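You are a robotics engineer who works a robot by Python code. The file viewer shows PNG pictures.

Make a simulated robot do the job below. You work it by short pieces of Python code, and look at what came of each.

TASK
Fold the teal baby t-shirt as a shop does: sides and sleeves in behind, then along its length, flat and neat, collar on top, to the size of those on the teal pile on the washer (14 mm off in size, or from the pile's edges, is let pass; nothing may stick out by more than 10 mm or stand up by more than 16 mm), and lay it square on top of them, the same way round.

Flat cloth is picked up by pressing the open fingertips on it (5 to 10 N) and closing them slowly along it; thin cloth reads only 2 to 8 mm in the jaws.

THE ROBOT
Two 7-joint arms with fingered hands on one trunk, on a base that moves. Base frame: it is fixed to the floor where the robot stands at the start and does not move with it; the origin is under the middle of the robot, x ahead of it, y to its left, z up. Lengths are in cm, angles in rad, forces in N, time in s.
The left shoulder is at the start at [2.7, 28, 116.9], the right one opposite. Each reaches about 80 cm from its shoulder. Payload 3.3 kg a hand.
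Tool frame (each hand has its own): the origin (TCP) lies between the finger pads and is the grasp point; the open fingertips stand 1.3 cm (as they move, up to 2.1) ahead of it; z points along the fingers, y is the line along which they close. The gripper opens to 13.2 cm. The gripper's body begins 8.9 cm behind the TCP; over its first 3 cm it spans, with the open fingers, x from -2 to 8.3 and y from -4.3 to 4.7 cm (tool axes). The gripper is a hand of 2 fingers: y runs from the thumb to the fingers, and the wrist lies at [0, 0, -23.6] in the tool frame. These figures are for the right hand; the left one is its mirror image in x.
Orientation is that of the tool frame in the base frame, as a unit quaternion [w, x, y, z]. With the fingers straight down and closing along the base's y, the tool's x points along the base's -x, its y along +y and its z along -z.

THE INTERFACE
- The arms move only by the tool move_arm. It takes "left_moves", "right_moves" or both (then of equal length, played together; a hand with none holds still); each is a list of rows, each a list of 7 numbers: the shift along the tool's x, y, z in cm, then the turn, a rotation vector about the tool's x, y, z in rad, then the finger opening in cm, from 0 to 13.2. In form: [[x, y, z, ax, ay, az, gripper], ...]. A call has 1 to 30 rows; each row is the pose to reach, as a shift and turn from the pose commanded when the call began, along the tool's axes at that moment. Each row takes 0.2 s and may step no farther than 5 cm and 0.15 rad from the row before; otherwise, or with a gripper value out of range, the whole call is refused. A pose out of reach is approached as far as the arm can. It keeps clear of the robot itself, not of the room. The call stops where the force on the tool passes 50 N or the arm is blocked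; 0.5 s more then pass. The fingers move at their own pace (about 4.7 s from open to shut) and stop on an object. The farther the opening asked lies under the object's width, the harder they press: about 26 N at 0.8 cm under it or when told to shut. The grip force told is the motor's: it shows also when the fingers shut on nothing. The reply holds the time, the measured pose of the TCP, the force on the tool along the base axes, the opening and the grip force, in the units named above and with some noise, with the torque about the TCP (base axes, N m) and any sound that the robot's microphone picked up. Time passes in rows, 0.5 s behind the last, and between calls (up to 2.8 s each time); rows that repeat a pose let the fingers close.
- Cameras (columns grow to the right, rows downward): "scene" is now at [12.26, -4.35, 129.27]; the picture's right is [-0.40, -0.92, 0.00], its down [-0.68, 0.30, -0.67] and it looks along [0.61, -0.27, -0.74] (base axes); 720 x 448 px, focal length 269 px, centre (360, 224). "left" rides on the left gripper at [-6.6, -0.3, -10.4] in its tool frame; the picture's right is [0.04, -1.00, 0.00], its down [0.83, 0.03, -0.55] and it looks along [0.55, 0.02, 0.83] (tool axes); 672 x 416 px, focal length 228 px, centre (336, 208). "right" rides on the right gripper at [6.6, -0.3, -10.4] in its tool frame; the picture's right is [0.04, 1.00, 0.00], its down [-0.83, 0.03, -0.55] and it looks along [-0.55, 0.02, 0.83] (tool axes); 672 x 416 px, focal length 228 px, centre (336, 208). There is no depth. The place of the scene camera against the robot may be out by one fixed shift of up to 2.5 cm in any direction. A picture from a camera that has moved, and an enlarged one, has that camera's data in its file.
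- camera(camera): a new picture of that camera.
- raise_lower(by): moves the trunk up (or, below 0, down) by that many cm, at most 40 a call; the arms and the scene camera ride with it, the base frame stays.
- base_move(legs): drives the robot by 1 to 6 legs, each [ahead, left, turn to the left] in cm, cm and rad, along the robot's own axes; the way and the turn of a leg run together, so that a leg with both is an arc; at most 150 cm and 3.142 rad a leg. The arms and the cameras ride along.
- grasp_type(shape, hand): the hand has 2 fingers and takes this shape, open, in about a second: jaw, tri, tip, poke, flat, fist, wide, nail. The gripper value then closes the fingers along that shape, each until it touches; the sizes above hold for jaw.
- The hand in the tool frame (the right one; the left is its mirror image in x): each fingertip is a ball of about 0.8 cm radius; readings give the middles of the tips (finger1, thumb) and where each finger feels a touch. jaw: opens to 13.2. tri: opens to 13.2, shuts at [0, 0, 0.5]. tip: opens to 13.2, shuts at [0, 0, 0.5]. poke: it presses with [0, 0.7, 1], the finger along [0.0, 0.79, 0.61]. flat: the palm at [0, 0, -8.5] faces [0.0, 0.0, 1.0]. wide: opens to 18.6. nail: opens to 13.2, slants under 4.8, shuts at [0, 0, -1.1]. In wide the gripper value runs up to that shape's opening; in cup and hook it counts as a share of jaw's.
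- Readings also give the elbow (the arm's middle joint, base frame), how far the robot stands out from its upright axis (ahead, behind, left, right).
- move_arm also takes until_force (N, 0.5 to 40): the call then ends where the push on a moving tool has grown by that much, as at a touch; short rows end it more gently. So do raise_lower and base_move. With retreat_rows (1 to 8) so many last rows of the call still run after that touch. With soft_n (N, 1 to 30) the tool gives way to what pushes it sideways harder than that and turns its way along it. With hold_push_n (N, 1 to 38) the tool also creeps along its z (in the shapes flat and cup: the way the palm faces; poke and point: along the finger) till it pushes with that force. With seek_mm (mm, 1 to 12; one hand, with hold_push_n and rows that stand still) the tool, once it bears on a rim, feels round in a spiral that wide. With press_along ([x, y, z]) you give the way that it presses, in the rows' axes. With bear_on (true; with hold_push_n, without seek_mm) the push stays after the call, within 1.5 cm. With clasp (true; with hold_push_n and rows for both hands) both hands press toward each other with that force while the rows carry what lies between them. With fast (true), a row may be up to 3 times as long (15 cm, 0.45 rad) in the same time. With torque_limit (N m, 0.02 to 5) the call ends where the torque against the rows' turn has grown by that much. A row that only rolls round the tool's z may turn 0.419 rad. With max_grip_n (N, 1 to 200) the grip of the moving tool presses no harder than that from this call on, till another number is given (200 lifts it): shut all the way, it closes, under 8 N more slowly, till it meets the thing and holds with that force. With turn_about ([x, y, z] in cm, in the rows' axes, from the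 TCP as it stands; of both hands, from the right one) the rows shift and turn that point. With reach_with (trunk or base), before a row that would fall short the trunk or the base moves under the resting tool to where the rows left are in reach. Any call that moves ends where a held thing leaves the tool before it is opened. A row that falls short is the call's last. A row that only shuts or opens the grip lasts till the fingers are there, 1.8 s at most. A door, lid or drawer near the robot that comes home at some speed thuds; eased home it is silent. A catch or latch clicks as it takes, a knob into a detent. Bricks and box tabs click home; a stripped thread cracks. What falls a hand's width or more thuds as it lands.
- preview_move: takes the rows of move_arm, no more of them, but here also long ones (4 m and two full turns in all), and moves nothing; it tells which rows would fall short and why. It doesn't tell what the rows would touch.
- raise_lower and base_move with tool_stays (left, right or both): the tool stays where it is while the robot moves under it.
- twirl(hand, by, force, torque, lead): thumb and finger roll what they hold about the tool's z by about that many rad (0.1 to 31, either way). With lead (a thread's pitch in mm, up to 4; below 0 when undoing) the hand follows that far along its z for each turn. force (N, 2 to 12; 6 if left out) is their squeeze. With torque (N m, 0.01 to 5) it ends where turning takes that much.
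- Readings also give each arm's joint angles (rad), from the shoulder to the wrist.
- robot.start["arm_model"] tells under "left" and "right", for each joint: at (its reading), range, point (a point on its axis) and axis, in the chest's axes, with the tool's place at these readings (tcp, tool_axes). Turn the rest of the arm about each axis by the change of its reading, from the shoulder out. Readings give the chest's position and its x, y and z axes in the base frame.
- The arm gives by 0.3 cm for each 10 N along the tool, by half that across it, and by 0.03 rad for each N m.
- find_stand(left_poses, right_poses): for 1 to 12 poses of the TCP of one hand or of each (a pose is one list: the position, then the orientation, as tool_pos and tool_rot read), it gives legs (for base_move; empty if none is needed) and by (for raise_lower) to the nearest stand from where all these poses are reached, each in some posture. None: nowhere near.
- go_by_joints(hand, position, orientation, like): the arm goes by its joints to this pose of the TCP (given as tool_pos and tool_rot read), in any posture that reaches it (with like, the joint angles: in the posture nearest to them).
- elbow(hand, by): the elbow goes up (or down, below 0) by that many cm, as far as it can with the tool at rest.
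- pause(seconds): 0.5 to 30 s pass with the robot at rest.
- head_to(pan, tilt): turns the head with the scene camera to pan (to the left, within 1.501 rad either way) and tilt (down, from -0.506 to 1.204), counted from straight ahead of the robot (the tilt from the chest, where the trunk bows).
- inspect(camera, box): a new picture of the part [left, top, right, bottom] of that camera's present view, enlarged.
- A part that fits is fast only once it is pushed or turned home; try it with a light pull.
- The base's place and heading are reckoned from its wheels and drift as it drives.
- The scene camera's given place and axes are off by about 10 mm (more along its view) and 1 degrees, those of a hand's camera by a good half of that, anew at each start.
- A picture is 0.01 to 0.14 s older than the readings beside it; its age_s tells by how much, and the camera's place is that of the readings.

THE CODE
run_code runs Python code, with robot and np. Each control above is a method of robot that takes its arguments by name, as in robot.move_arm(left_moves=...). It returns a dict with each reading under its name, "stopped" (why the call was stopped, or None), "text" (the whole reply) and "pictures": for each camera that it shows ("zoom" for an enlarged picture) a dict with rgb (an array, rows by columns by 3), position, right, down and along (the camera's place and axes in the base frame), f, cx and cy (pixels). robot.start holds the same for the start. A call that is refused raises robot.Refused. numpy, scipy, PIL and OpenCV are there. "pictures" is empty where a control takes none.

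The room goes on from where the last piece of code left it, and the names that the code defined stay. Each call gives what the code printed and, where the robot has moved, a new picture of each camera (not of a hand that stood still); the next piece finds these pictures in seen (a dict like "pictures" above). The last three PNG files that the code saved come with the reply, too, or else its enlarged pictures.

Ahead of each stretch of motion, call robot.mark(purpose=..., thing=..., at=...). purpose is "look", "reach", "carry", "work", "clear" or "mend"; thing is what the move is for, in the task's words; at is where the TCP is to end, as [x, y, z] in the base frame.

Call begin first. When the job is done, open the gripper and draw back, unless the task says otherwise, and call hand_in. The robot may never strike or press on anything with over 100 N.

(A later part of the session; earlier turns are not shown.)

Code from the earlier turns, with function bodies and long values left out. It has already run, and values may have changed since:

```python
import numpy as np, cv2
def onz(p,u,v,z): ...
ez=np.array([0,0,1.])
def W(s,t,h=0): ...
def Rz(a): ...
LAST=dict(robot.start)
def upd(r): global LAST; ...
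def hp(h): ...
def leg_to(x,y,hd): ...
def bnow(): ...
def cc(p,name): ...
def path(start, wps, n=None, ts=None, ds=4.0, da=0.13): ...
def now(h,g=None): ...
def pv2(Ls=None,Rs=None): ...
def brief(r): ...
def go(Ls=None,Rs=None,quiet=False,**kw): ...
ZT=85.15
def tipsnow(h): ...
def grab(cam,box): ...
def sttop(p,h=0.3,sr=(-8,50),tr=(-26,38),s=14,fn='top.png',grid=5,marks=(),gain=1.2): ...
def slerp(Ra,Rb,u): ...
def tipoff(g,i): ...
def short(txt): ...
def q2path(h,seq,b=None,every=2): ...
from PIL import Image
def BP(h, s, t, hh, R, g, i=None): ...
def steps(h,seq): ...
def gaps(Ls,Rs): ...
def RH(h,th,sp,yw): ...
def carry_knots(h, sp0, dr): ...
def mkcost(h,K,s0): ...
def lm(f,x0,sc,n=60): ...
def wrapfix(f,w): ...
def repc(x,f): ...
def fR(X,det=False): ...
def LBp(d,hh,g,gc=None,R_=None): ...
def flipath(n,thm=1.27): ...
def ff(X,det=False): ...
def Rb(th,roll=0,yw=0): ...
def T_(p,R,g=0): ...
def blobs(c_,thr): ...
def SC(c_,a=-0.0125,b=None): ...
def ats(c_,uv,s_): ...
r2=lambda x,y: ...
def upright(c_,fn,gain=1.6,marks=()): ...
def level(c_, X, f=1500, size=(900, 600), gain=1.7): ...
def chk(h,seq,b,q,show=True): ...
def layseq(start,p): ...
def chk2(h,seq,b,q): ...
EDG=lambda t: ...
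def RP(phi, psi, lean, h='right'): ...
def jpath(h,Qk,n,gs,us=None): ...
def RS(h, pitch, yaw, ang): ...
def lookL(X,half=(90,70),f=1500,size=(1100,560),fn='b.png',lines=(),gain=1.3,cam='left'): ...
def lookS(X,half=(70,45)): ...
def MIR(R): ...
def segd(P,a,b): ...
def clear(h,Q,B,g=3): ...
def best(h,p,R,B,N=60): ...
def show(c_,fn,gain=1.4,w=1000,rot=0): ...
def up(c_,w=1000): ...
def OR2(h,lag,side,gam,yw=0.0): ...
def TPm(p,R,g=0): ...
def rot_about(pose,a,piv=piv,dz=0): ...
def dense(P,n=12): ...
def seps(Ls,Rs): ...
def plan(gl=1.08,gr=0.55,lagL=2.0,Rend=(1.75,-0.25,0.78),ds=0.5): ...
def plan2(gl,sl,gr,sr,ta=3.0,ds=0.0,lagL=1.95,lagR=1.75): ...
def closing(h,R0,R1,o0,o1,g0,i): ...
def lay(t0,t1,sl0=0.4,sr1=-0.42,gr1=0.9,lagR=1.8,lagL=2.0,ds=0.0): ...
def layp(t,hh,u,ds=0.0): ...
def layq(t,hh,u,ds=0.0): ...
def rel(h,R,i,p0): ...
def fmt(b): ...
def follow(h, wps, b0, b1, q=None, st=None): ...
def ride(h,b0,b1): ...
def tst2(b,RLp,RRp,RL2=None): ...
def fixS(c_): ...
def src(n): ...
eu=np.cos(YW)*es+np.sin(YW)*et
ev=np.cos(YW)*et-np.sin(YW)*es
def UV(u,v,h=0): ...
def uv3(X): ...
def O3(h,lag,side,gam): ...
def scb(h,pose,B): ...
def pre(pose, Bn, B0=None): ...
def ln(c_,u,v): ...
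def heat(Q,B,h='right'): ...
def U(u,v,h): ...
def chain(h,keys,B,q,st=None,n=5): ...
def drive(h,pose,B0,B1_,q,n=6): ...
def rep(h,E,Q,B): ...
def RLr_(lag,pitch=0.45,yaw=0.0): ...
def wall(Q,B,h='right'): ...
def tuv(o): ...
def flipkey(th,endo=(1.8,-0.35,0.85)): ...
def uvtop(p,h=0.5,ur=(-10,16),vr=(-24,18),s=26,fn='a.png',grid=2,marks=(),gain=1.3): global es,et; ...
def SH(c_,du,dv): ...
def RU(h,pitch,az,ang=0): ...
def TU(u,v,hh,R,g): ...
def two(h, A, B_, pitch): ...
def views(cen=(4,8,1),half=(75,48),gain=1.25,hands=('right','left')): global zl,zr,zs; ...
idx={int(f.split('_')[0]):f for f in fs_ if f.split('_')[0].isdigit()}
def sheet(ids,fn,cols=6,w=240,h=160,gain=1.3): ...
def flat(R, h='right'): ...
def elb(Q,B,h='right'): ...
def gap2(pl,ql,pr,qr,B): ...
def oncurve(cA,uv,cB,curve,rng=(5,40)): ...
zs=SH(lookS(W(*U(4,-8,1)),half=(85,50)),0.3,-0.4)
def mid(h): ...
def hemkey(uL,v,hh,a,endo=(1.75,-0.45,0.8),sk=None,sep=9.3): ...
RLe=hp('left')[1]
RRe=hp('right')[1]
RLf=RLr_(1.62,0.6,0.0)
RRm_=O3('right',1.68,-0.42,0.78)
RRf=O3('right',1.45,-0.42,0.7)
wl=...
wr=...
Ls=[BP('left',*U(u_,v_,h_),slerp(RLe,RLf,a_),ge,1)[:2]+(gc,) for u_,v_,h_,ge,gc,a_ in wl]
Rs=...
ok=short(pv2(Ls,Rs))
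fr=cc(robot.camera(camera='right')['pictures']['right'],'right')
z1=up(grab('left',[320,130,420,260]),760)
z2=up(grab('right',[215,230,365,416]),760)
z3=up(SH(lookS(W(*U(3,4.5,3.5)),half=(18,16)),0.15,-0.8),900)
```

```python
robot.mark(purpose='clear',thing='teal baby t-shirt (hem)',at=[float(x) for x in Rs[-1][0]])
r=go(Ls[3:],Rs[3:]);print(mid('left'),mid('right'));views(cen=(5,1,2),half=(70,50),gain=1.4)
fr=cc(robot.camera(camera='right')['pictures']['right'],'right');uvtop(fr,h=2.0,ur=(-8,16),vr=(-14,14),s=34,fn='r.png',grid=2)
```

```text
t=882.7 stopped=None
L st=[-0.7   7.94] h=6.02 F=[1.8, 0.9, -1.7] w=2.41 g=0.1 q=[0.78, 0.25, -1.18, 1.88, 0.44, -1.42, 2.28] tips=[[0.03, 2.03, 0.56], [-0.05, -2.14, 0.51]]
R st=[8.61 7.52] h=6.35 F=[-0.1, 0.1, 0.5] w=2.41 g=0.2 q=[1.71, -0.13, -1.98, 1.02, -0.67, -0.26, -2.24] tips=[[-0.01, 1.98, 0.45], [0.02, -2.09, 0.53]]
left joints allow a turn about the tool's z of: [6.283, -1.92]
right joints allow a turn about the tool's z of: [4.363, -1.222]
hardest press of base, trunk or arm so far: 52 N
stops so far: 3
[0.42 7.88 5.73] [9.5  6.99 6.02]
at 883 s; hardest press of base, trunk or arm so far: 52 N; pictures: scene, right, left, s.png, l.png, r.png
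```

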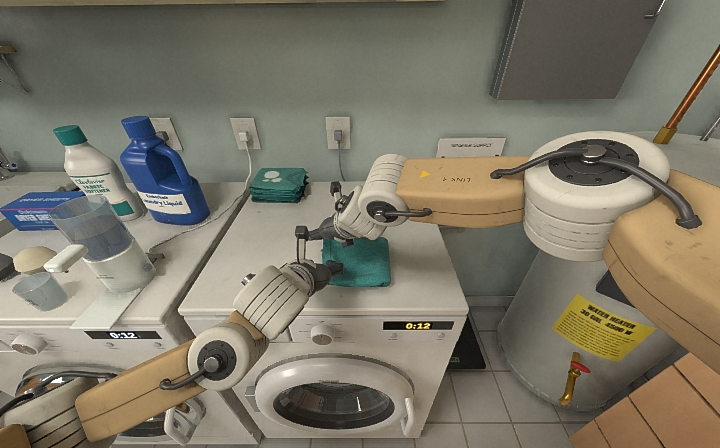

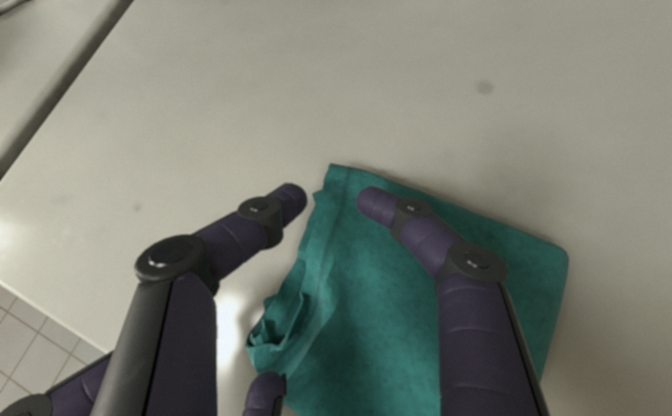

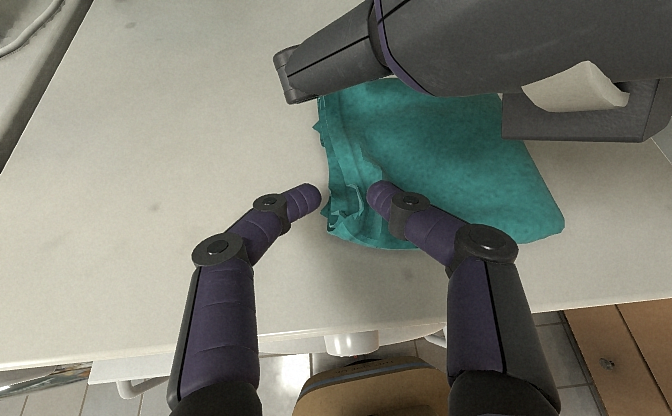

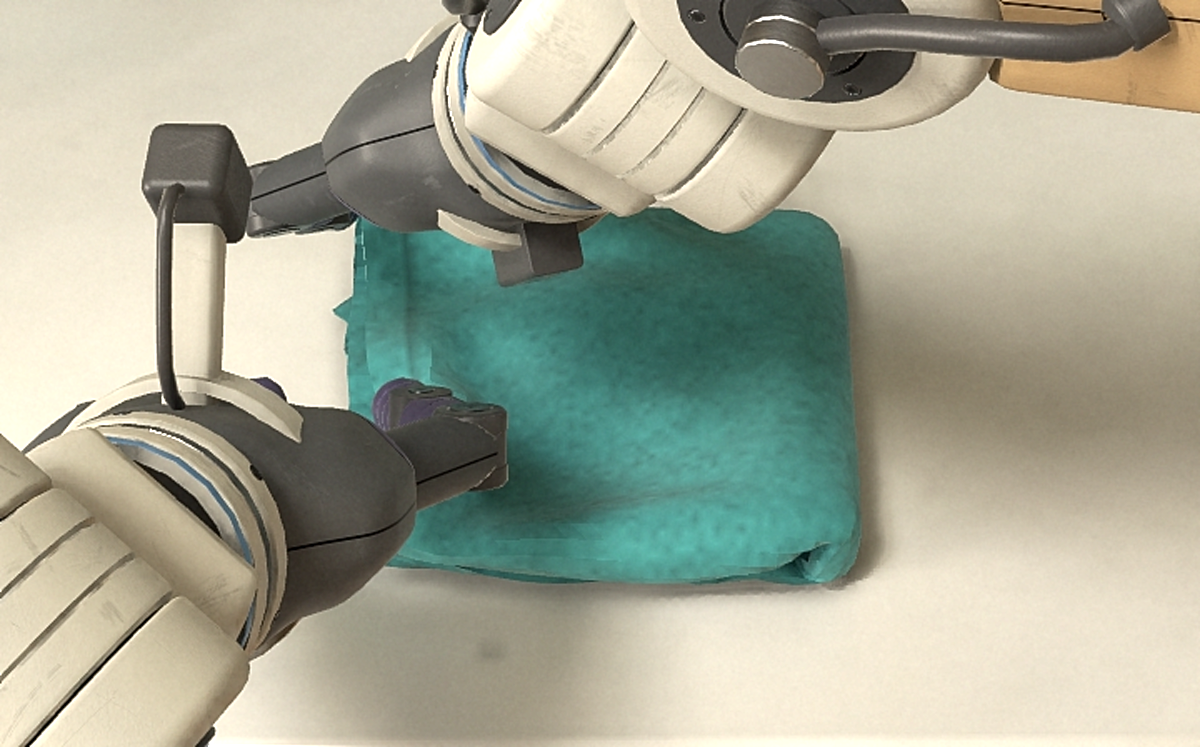

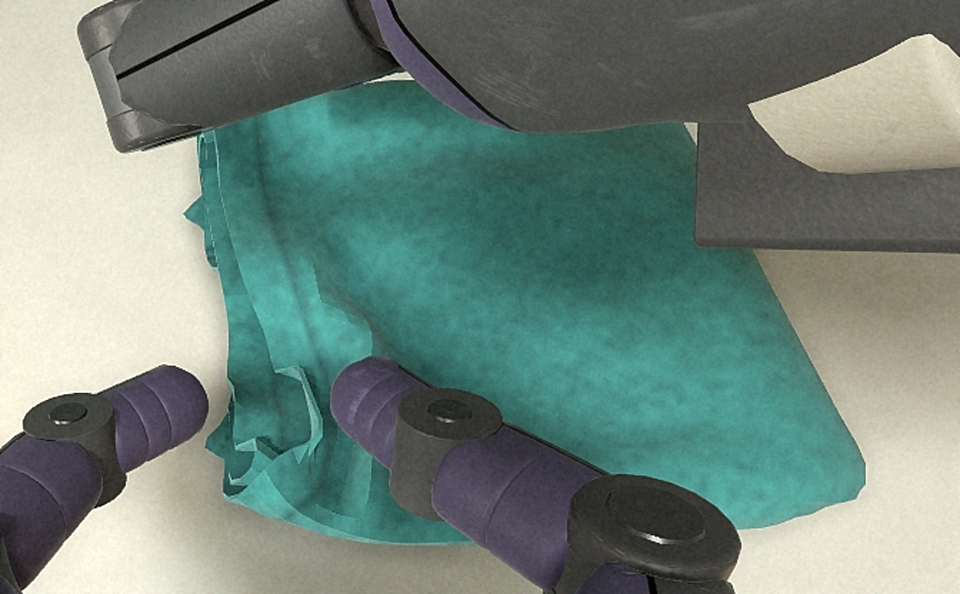

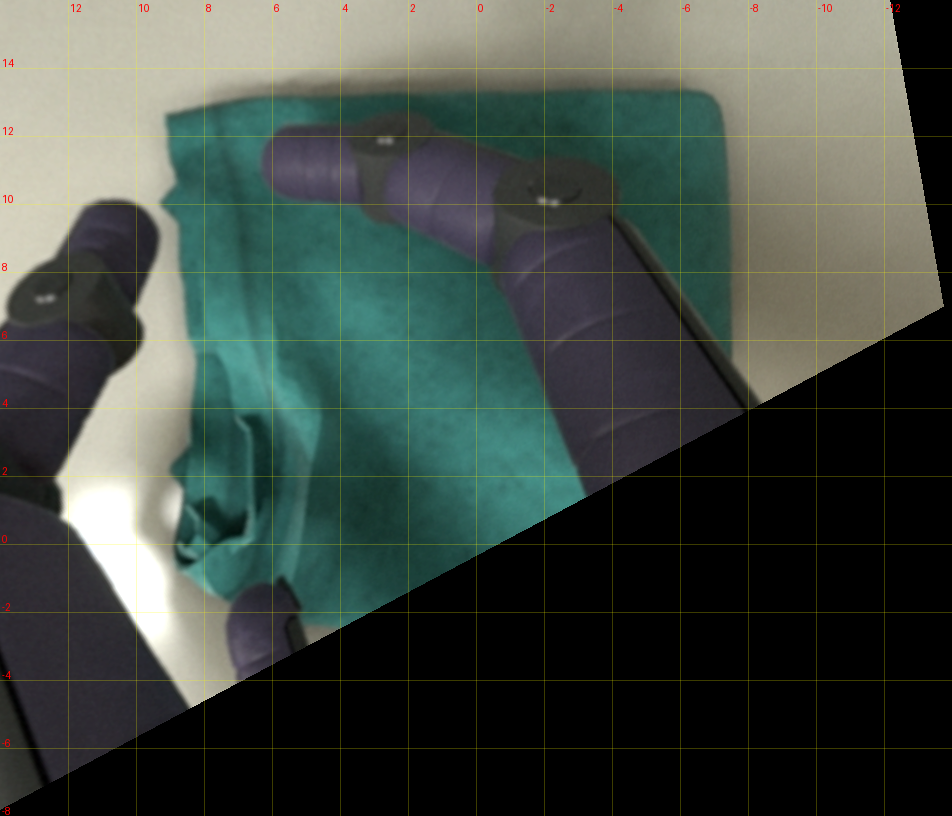

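```python
z1=up(grab('left',[305,140,405,260]),800);Image.fromarray(np.clip(z1['rgb']*1.6,0,255).astype('u1')).save('l.png')
z2=up(grab('right',[230,255,360,400]),800);Image.fromarray(np.clip(z2['rgb']*1.8,0,255).astype('u1')).save('r.png')
print(uv3(z1['position']),uv3(z2['position']))
```

```text
[-4.97  8.93 17.32] [ 7.31  4.75 17.54]
at 883 s; hardest press of base, trunk or arm so far: 52 N; pictures: l.png, r.png
```

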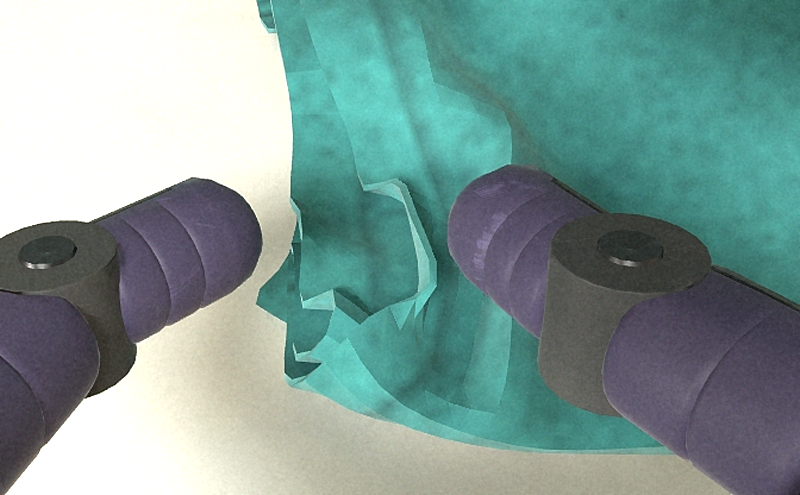

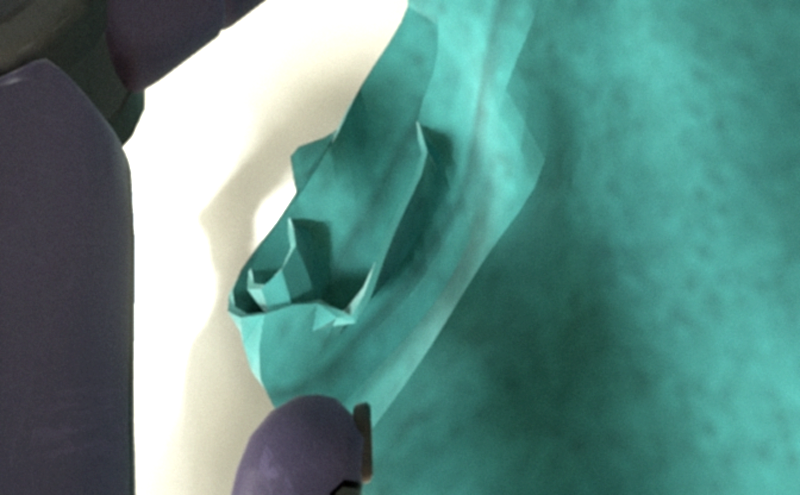

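```python
print('rim a',tuv([(z1,400,180),(z2,418,124)]));print('rim b',tuv([(z1,415,312),(z2,352,320)]));print('inner',tuv([(z1,332,291),(z2,290,218)]));print('corner',tuv([(z1,287,380),(z2,230,308)]));print('neck',tuv([(z1,257,303),(z2,292,157)]));print('ruck',tuv([(z1,510,125),(z2,543,160)]))
fl=cc(robot.camera(camera='left')['pictures']['left'],'left')
uvtop(fl,h=2.0,ur=(-8,16),vr=(-14,14),s=34,fn='l.png',grid=2)
uvtop(SH(zs,-0.15,-0.4),h=1.5,ur=(-8,16),vr=(-14,14),s=34,fn='s.png',grid=2)
```

```text
rim a (array([3.55, 6.85, 1.56]), array([0.3, 0.3]))
rim b (array([0.4 , 6.65, 2.44]), array([0.1, 0.1]))
inner (array([1.14, 8.29, 2.11]), array([0.21, 0.21]))
corner (array([-0.56,  8.85,  2.22]), array([0.13, 0.13]))
neck (array([1.6 , 9.45, 0.4 ]), array([0., 0.]))
ruck (array([4.2 , 4.54, 2.05]), array([0.1, 0.1]))
at 883 s; hardest press of base, trunk or arm so far: 52 N; pictures: l.png, s.png
```

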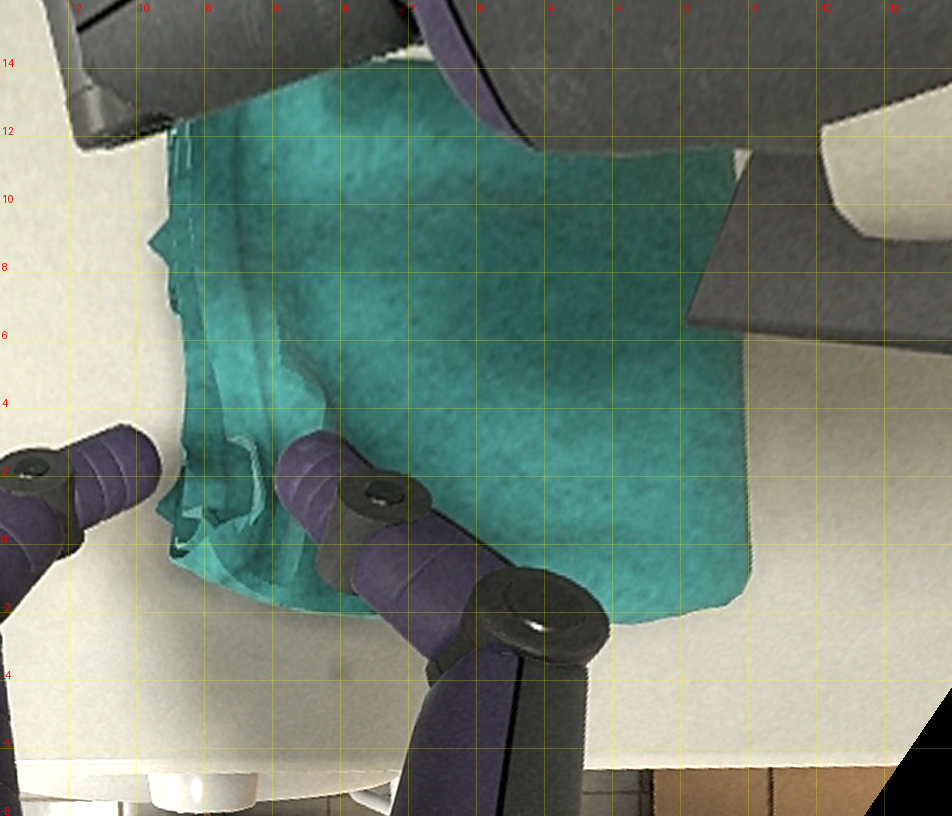

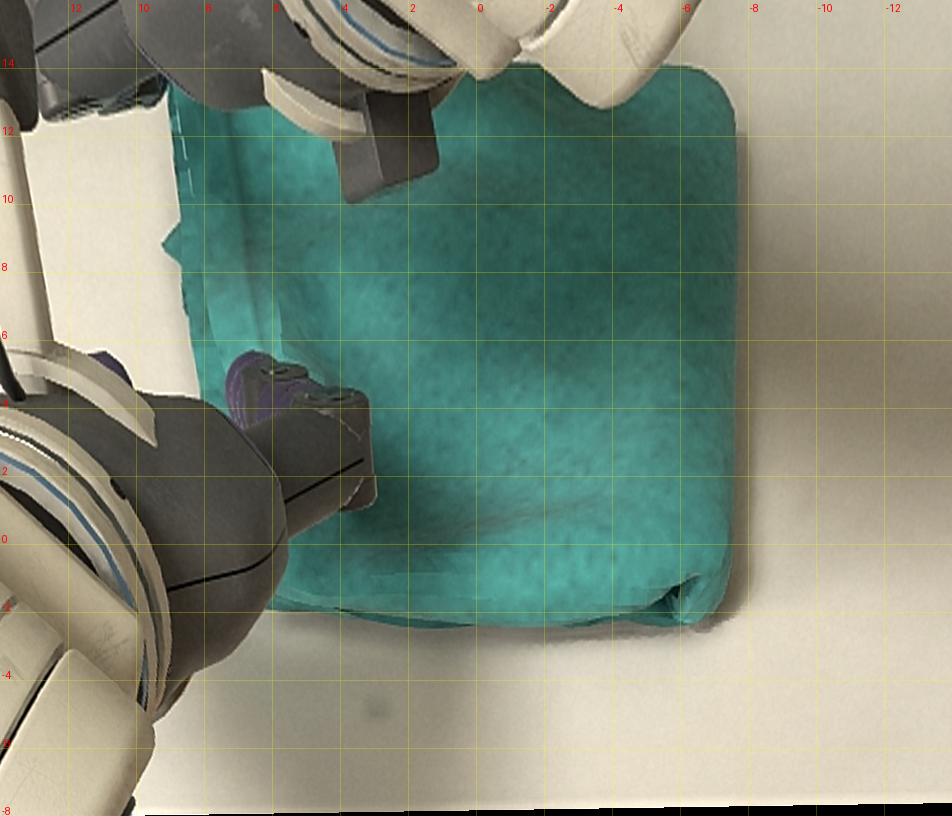

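```python
im=Image.open('pics/'+idx[1396]);print(im.size,im.info)
import json
def loadpic(i):
    im=Image.open('pics/'+idx[i]);d=None
    for k,v in im.info.items():
        try: d=json.loads(v)
        except Exception: pass
    d=dict(d);d['rgb']=np.array(im.convert('RGB'));return d
try:
    for i in (1268,1281,1289,1290,1396,1399):
        c_=loadpic(i);print(i,{k:v for k,v in c_.items() if k!='rgb'})
except Exception as e: print(e)
```

```text
(720, 448) {}
'NoneType' object is not iterable
at 883 s; hardest press of base, trunk or arm so far: 52 N; pictures: none, as the robot has not moved
```

```python
sheet([1281,1289,1290,1396,1399,1403],'a.png',cols=3,w=480,h=300)
zp=SH(lookS(W(39,28,5.5),half=(40,30)),0.15,-0.8);sttop(zp,h=5.5,sr=(28,50),tr=(15,41),s=34,fn='b.png',grid=2)
print([(k,type(globals()[k])) for k in ('cS','c1','c1k','L1','R1') if k in globals()])
```

```text
[('cS', <class 'dict'>), ('c1', <class 'dict'>), ('c1k', <class 'dict'>), ('L1', <class 'dict'>), ('R1', <class 'numpy.ndarray'>)]
at 883 s; hardest press of base, trunk or arm so far: 52 N; pictures: a.png, b.png
```

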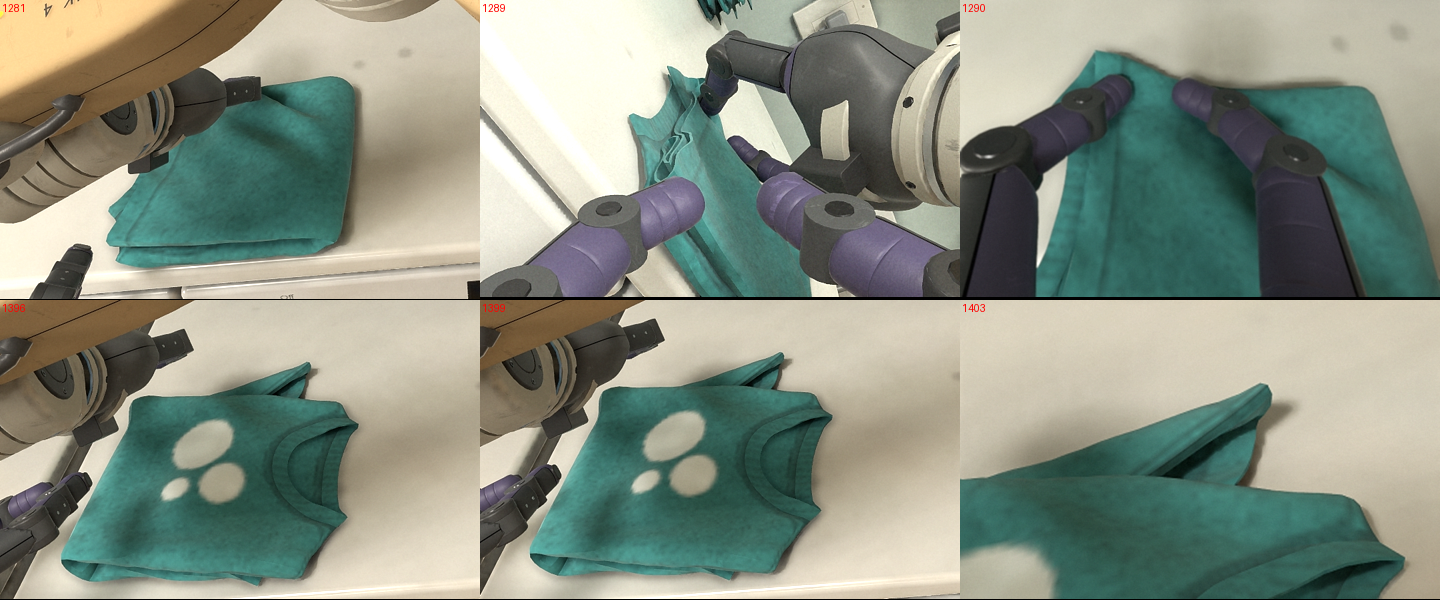

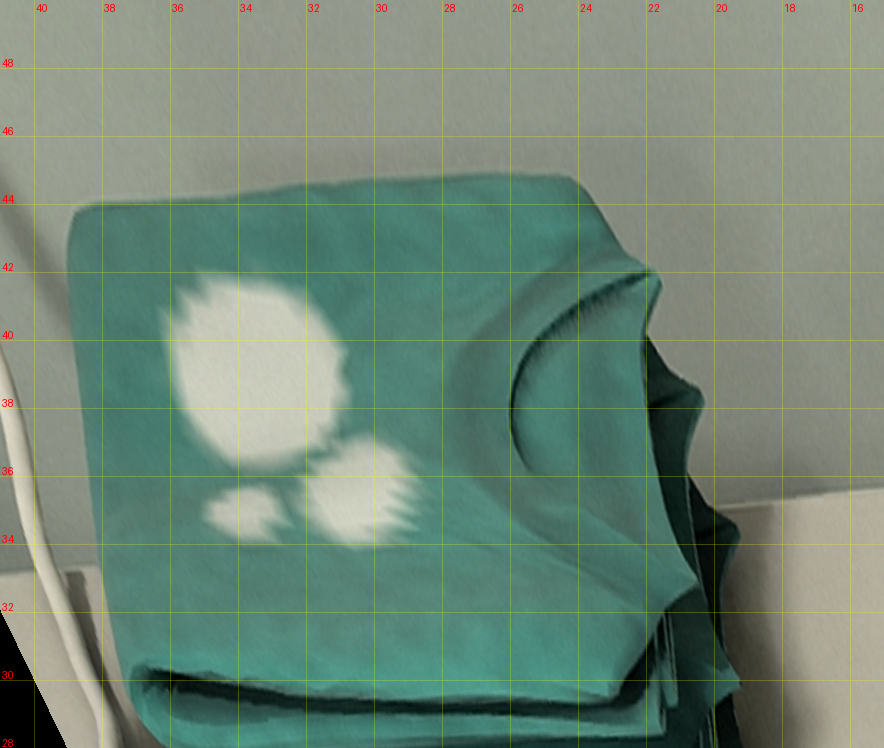

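```python
B=bnow()
RLi=RLr_(1.25,0.62,0.0);RRi=O3('right',1.1,-0.2,0.68)
KL=[BP('left',*U(1.5,3.4,4.2),slerp(RLf,RLi,0.8),2.4,1),BP('left',*U(2.0,2.7,2.2),RLi,2.4,1),BP('left',*U(2.0,3.6,1.8),RLi,2.4,1),BP('left',*U(1.9,5.5,1.72),RLi,2.4,1),BP('left',*U(1.7,7.4,1.7),RLi,2.4,1),BP('left',*U(1.6,7.9,2.6),RLi,2.4,1),BP('left',*U(1.3,5.0,4.6),RLi,2.4,1),BP('left',*U(0.9,0.3,3.8),RLi,2.4,1)]
Ls=path(now('left'),KL,n=19,ts=[3,5,6.5,9,11.5,13,16,19])
Rs=path(now('right'),[BP('right',*U(9.6,0.5,4.6),slerp(RRf,RRi,0.8),2.4,0),BP('right',*U(9.5,-0.8,1.65),RRi,2.4,0)],n=6);Rs+=[Rs[-1]]*13
ok=short(pv2(Ls,Rs));gp=gaps(Ls,Rs);print(ok,gp[0],uv3(Rs[-1][0]+RRi@tipoff(2.4,1)),uv3(KL[2][0]+RLi@tipoff(2.4,0)))
assert ok=='every row is in reach' and gp[0].min()>1.2
robot.mark(purpose='work',thing='teal baby t-shirt (smooth the hem)',at=[float(x) for x in KL[4][0]])
r=go(Ls,Rs);print([uv3(t) for t in tipsnow('left')],[uv3(t) for t in tipsnow('right')]);views(cen=(4,3,2),half=(70,50),gain=1.4)
```

```text
every row is in reach [1.4 1.1 0.9 0.9 1.2 3.2 3.7 4.4 4.9 5.4 5.9 6.2 6.1 5.5 4.5 3.8 3.4 2.5
 1.4] [8.71 2.69 3.43] [3.05 7.32 2.83]
Traceback (most recent call last):
  File "code575", line 7, in <module>
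    assert ok=='every row is in reach' and gp[0].min()>1.2
           ^^^^^^^^^^^^^^^^^^^^^^^^^^^^^^^^^^^^^^^^^^^^^^^
AssertionError
at 883 s; hardest press of base, trunk or arm so far: 52 N; pictures: scene
```

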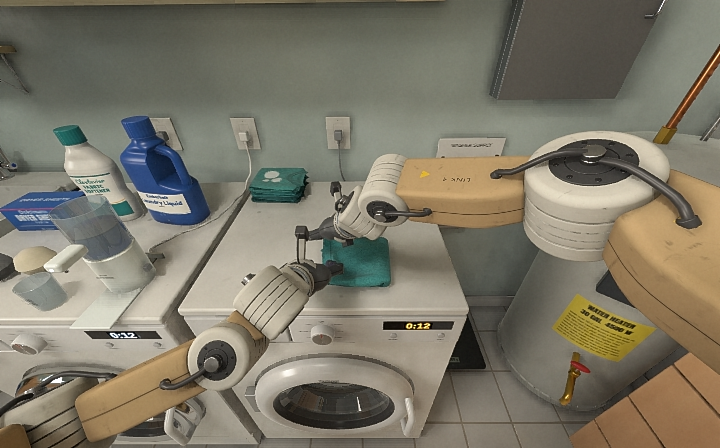

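```python
RRi=O3('right',1.05,-0.15,0.6)
KL[-1]=BP('left',*U(0.5,0.3,3.8),RLi,2.4,1)
Ls=[now('left')]*2+path(now('left'),KL,n=19,ts=[3,5,6.5,9,11.5,13,16,19])
Rs=path(now('right'),[BP('right',*U(10.1,0.5,4.6),slerp(RRf,RRi,0.8),2.4,0),BP('right',*U(10.0,-0.8,1.65),RRi,2.4,0)],n=6);Rs+=[Rs[-1]]*15
ok=short(pv2(Ls,Rs));gp=gaps(Ls,Rs);print(ok,gp[0])
assert ok=='every row is in reach' and gp[0].min()>1.4
robot.mark(purpose='work',thing='teal baby t-shirt (smooth the hem)',at=[float(x) for x in KL[4][0]])
r=go(Ls,Rs);print([uv3(t) for t in tipsnow('left')],[uv3(t) for t in tipsnow('right')]);views(cen=(4,3,2),half=(70,50),gain=1.4)
```

```text
every row is in reach [3.2 4.  4.2 3.7 3.5 4.3 3.5 3.8 4.4 5.  5.7 6.3 6.8 7.  6.9 6.3 5.4 4.8
 4.5 3.8 2.3]
t=887.4 stopped=None
L st=[0.46 2.25] h=4.63 F=[1.3, 0.9, -1.9] w=2.58 g=0.1 q=[0.87, 0.11, -1.27, 1.69, 0.26, -1.43, 2.17] tips=[[0.03, 2.03, 0.56], [0.02, -2.1, 0.4]]
R st=[9.32 1.39] h=2.97 F=[0.0, 0.4, 2.7] w=2.51 g=0.0 q=[1.56, 0.2, -1.87, 1.23, -0.5, -0.26, -2.08] tips=[[-0.01, 1.98, 0.45], [0.02, -2.09, 0.53]]
left joints allow a turn about the tool's z of: [5.934, -1.92]
right joints allow a turn about the tool's z of: [4.887, -1.396]
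hardest press of base, trunk or arm so far: 52 N
stops so far: 3
[array([1.62, 4.07, 4.81]), array([0.42, 0.24, 3.83])] [array([ 9.94, -0.89,  1.69]), array([9.41, 2.64, 3.65])]
at 887 s; hardest press of base, trunk or arm so far: 52 N; pictures: scene, right, left, s.png, r.png, l.png
```

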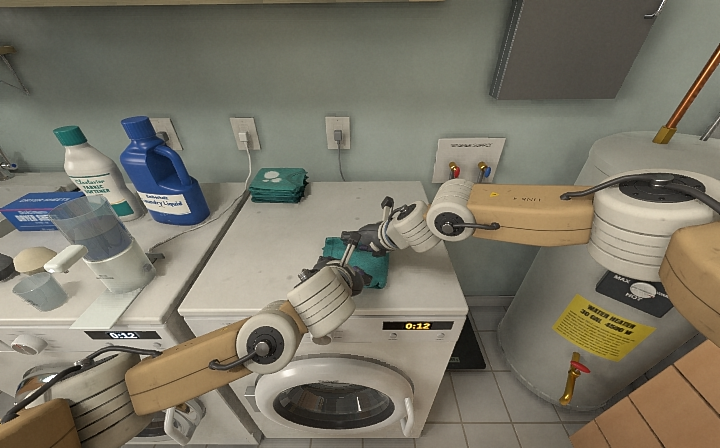

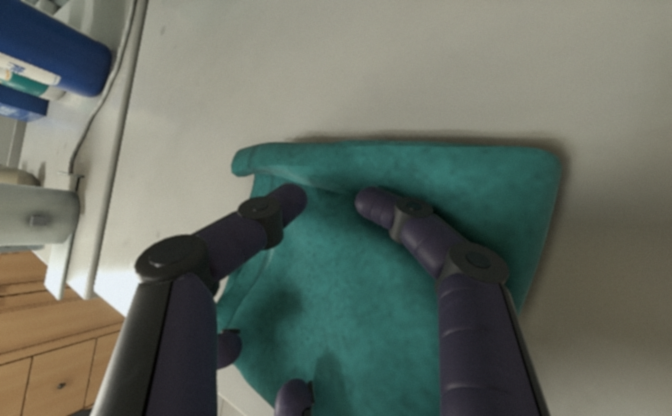

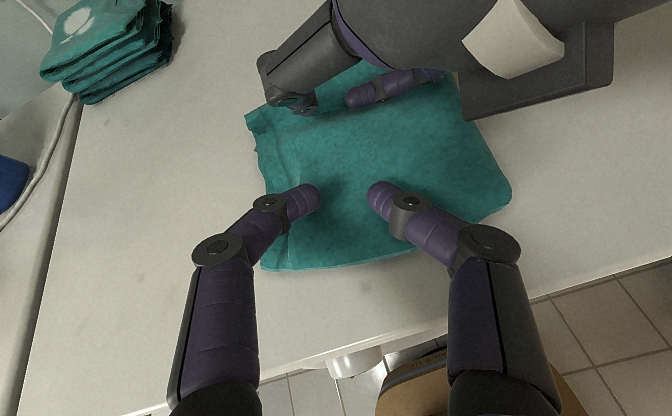

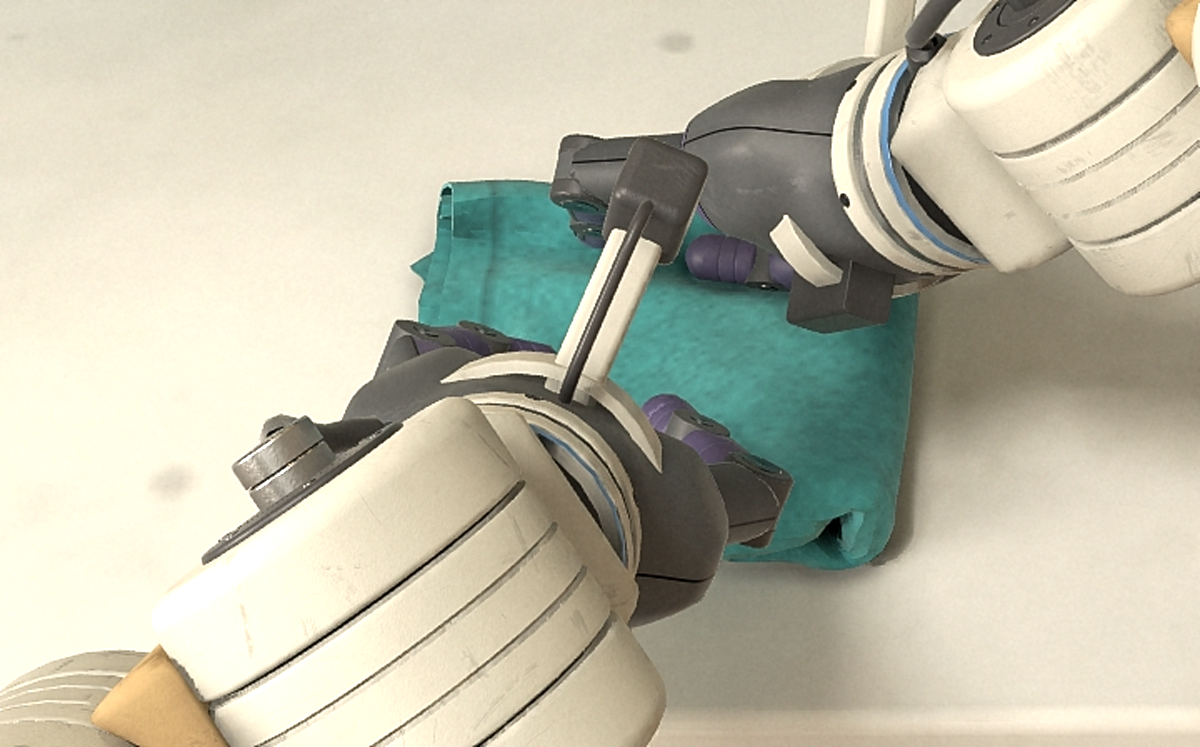

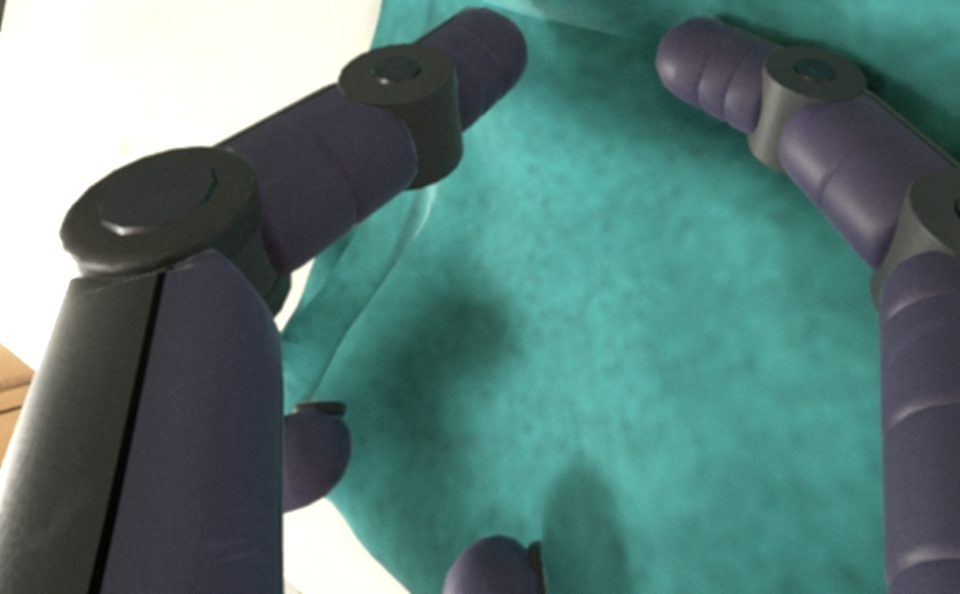

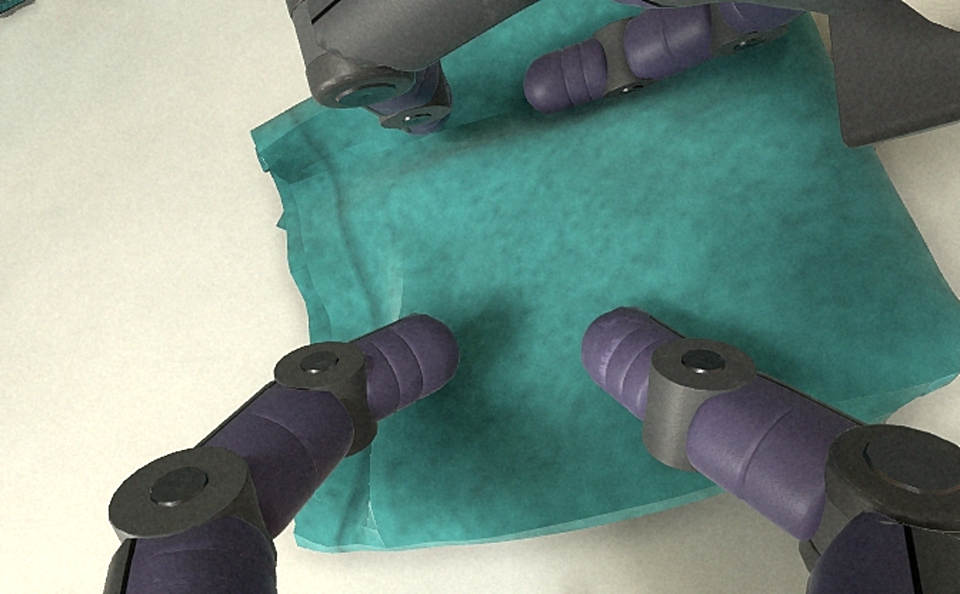

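```python
ZS=up(SH(zs,-0.15,-0.4),1200);print('nose',[uv3(onz(ZS,*p,ZT+1.4)) for p in [(917,330),(908,420),(897,510)]])
Ls=[BP('left',*U(0.5,0.2,h_),RLi,2.4,1) for h_ in (3.0,2.3,1.85,1.6)]
robot.mark(purpose='carry',thing='teal baby t-shirt (slide its fold over the edge, to turn it over)',at=[float(x) for x in W(*U(8.5,-16.5,2.9))])
r=go(Ls,None)
x0,y0,h0=LAST['robot x, y, heading'];d2=-1.0*eu-16*ev
if abs(r['left_ft_force'][2]+1.9)<8:
    r=upd(robot.base_move(legs=[leg_to(x0+d2[0],y0+d2[1],h0)]));brief(r);print(bnow(),wall(LAST['right_joint angles'],bnow()),[uv3(t) for t in tipsnow('left')],[uv3(t) for t in tipsnow('right')])
views(cen=(4,-16,1.5),half=(70,50),gain=1.4)
fr=cc(robot.camera(camera='right')['pictures']['right'],'right');uvtop(fr,h=1.4,ur=(-8,16),vr=(-30,-2),s=34,fn='r.png',grid=2)
fl=cc(robot.camera(camera='left')['pictures']['left'],'left');uvtop(fl,h=1.4,ur=(-8,16),vr=(-30,-2),s=34,fn='l.png',grid=2)
```

```text
nose [array([ 6.78, -7.72,  1.4 ]), array([ 2.87, -7.2 ,  1.4 ]), array([-0.67, -6.68,  1.4 ])]
t=888.6 stopped=None
L st=[0.43 2.12] h=2.45 F=[1.7, 0.4, 0.0] w=2.38 g=0.0 q=[0.86, 0.11, -1.31, 1.64, 0.28, -1.37, 2.18] tips=[[0.03, 2.03, 0.56], [0.0, -1.95, 0.49]]
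R st=[9.3  1.37] h=2.99 F=[-0.2, 0.5, 3.1] w=2.34 g=0.0 q=[1.56, 0.2, -1.87, 1.23, -0.5, -0.26, -2.08] tips=[[0.03, 2.0, 0.59], [0.02, -2.09, 0.53]]
left joints allow a turn about the tool's z of: [5.236, -1.745]
hardest press of base, trunk or arm so far: 52 N
stops so far: 3
t=894.6 stopped=None
L st=[  0.93 -13.95] h=2.44 F=[1.6, 1.0, 0.2] w=2.43 g=0.0 q=[0.86, 0.11, -1.31, 1.64, 0.28, -1.37, 2.18] tips=[[0.03, 2.03, 0.56], [-0.05, -2.12, 0.57]]
R st=[  9.82 -14.71] h=2.97 F=[-0.3, 1.0, 2.7] w=2.49 g=0.1 q=[1.56, 0.2, -1.87, 1.23, -0.5, -0.26, -2.08] tips=[[-0.02, 1.97, 0.54], [0.02, -2.09, 0.53]]
hardest press of base, trunk or arm so far: 52 N
stops so far: 3
(-3.36, -44.22, 0.255, 0.1700000000000017) [14.5] [array([  0.71, -12.12,   2.61]), array([ -0.33, -16.01,   1.6 ])] [array([  9.11, -16.92,   1.63]), array([  8.54, -13.45,   3.65])]
at 895 s; hardest press of base, trunk or arm so far: 52 N; pictures: scene, right, left, s.png, r.png, l.png
```

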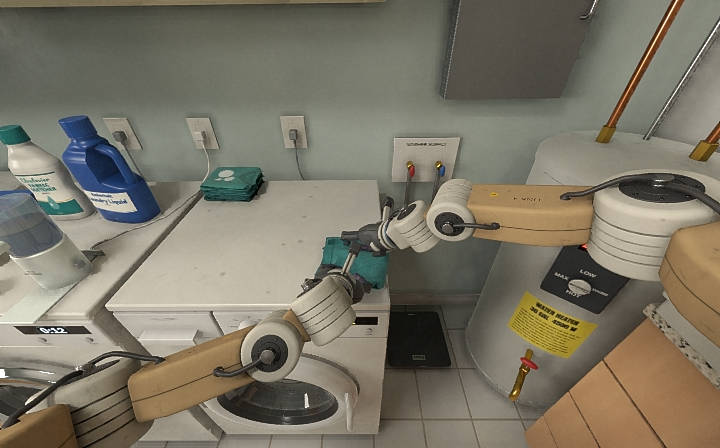

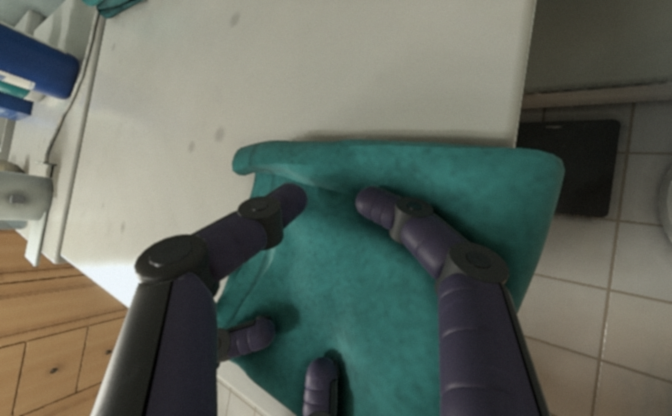

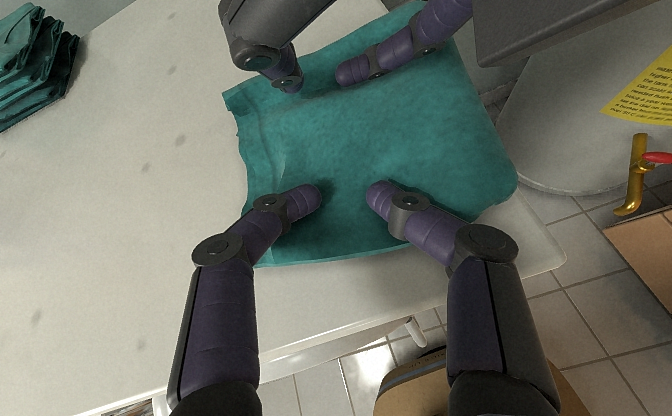

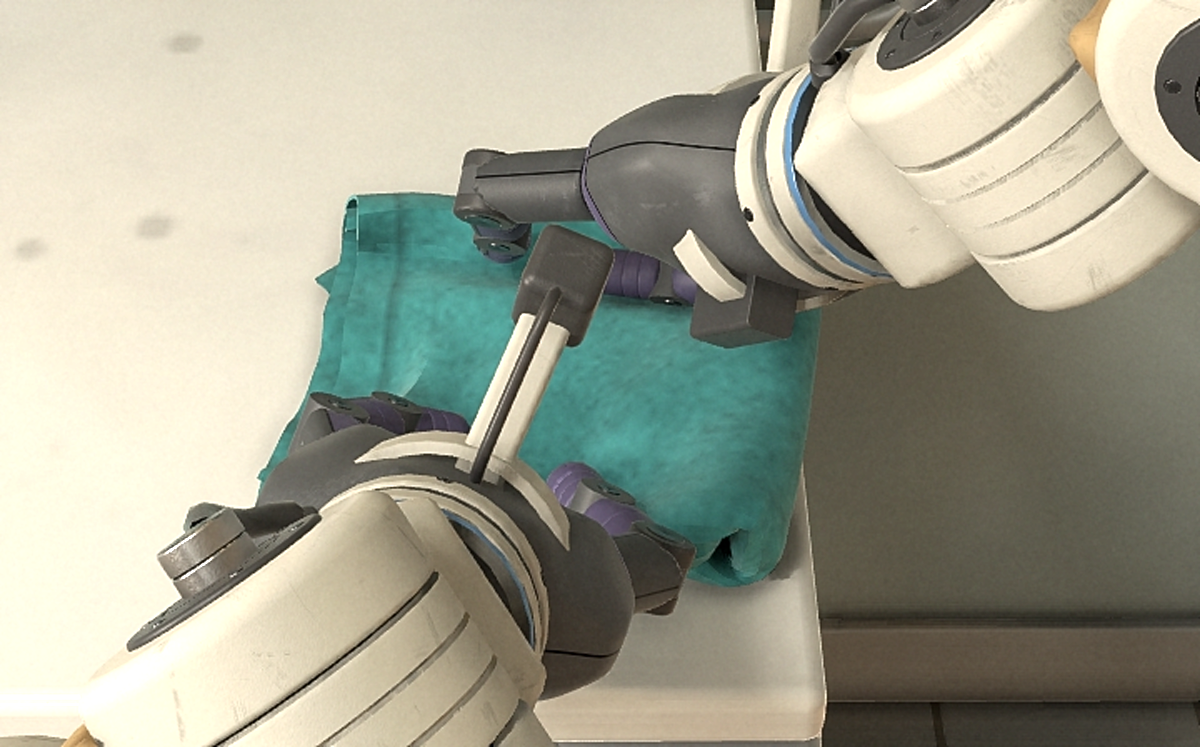

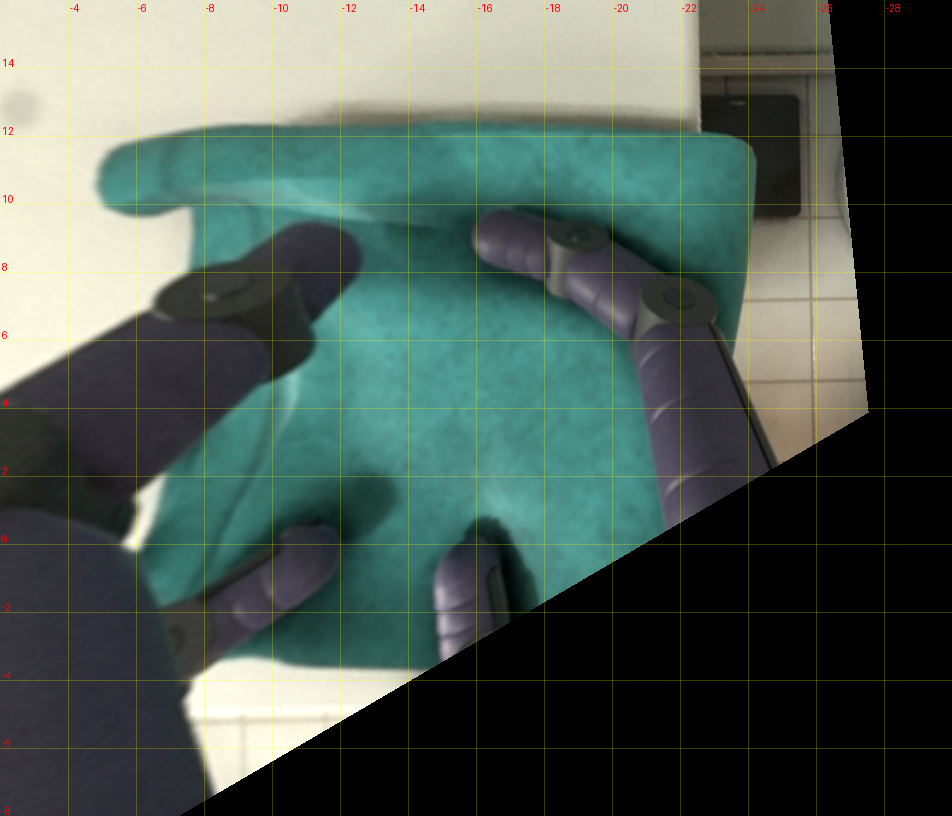

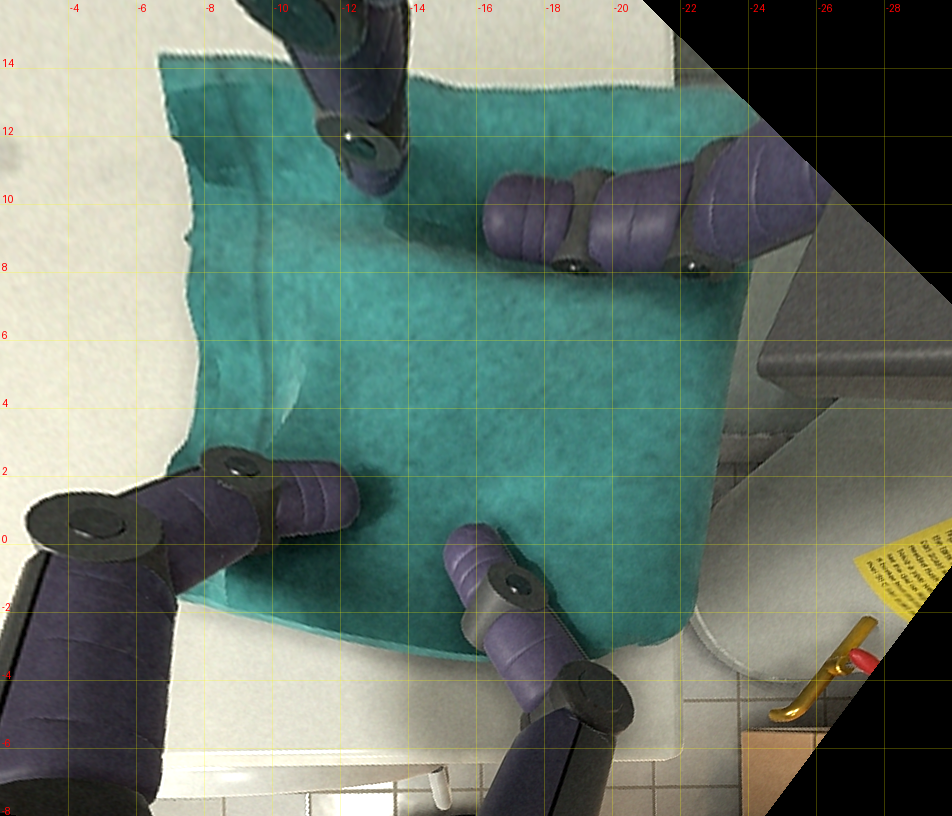

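```python
pL,RL_,_=now('left');pR,RR_,_=now('right');n=6
f=lambda x:x*x*(3-2*x)
Ls=[(pL-3.05*ev*f((i+1)/n),Rz(0.1*f((i+1)/n))@RL_,2.4) for i in range(n)]
Ls=[BP('left',*U(-0.33+0.1*f((i+1)/n),-16.0-3.05*f((i+1)/n),1.58),RL_,2.4,1) for i in range(n)]
Rs=[(pR-1.55*ev*f((i+1)/n)+0.05*ez,RR_,2.4) for i in range(n)]
ok=short(pv2(Ls,Rs));print(ok,gaps(Ls,Rs)[0]);assert ok=='every row is in reach'
r=go(Ls,Rs);print([uv3(t) for t in tipsnow('left')],[uv3(t) for t in tipsnow('right')])
views(cen=(4,-18,1.5),half=(70,50),gain=1.4)
fr=cc(robot.camera(camera='right')['pictures']['right'],'right');uvtop(fr,h=1.2,ur=(-8,16),vr=(-30,-2),s=34,fn='r.png',grid=2)
fl=cc(robot.camera(camera='left')['pictures']['left'],'left');uvtop(fl,h=1.2,ur=(-8,16),vr=(-30,-2),s=34,fn='l.png',grid=2)
```

```text
every row is in reach [2.  1.7 1.4 1.  0.8 0.7]
t=896.4 stopped=None
L st=[  1.33 -16.97] h=2.44 F=[1.3, 1.7, 0.3] w=2.41 g=0.1 q=[0.88, 0.01, -1.35, 1.54, 0.3, -1.37, 2.19] tips=[[0.03, 2.03, 0.56], [-0.05, -2.12, 0.57]]
R st=[  9.97 -16.26] h=3.03 F=[0.1, 0.5, 2.7] w=2.41 g=0.1 q=[1.57, 0.25, -1.87, 1.28, -0.49, -0.26, -2.09] tips=[[-0.02, 1.97, 0.54], [0.02, -2.09, 0.53]]
left joints allow a turn about the tool's z of: [4.712, -1.396]
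right joints allow a turn about the tool's z of: [5.236, -1.396]
hardest press of base, trunk or arm so far: 52 N
stops so far: 3
[array([  0.86, -15.16,   2.61]), array([ -0.18, -19.05,   1.6 ])] [array([  9.13, -18.47,   1.69]), array([  8.55, -15.  ,   3.71])]
at 896 s; hardest press of base, trunk or arm so far: 52 N; pictures: scene, right, left, s.png, r.png, l.png
```

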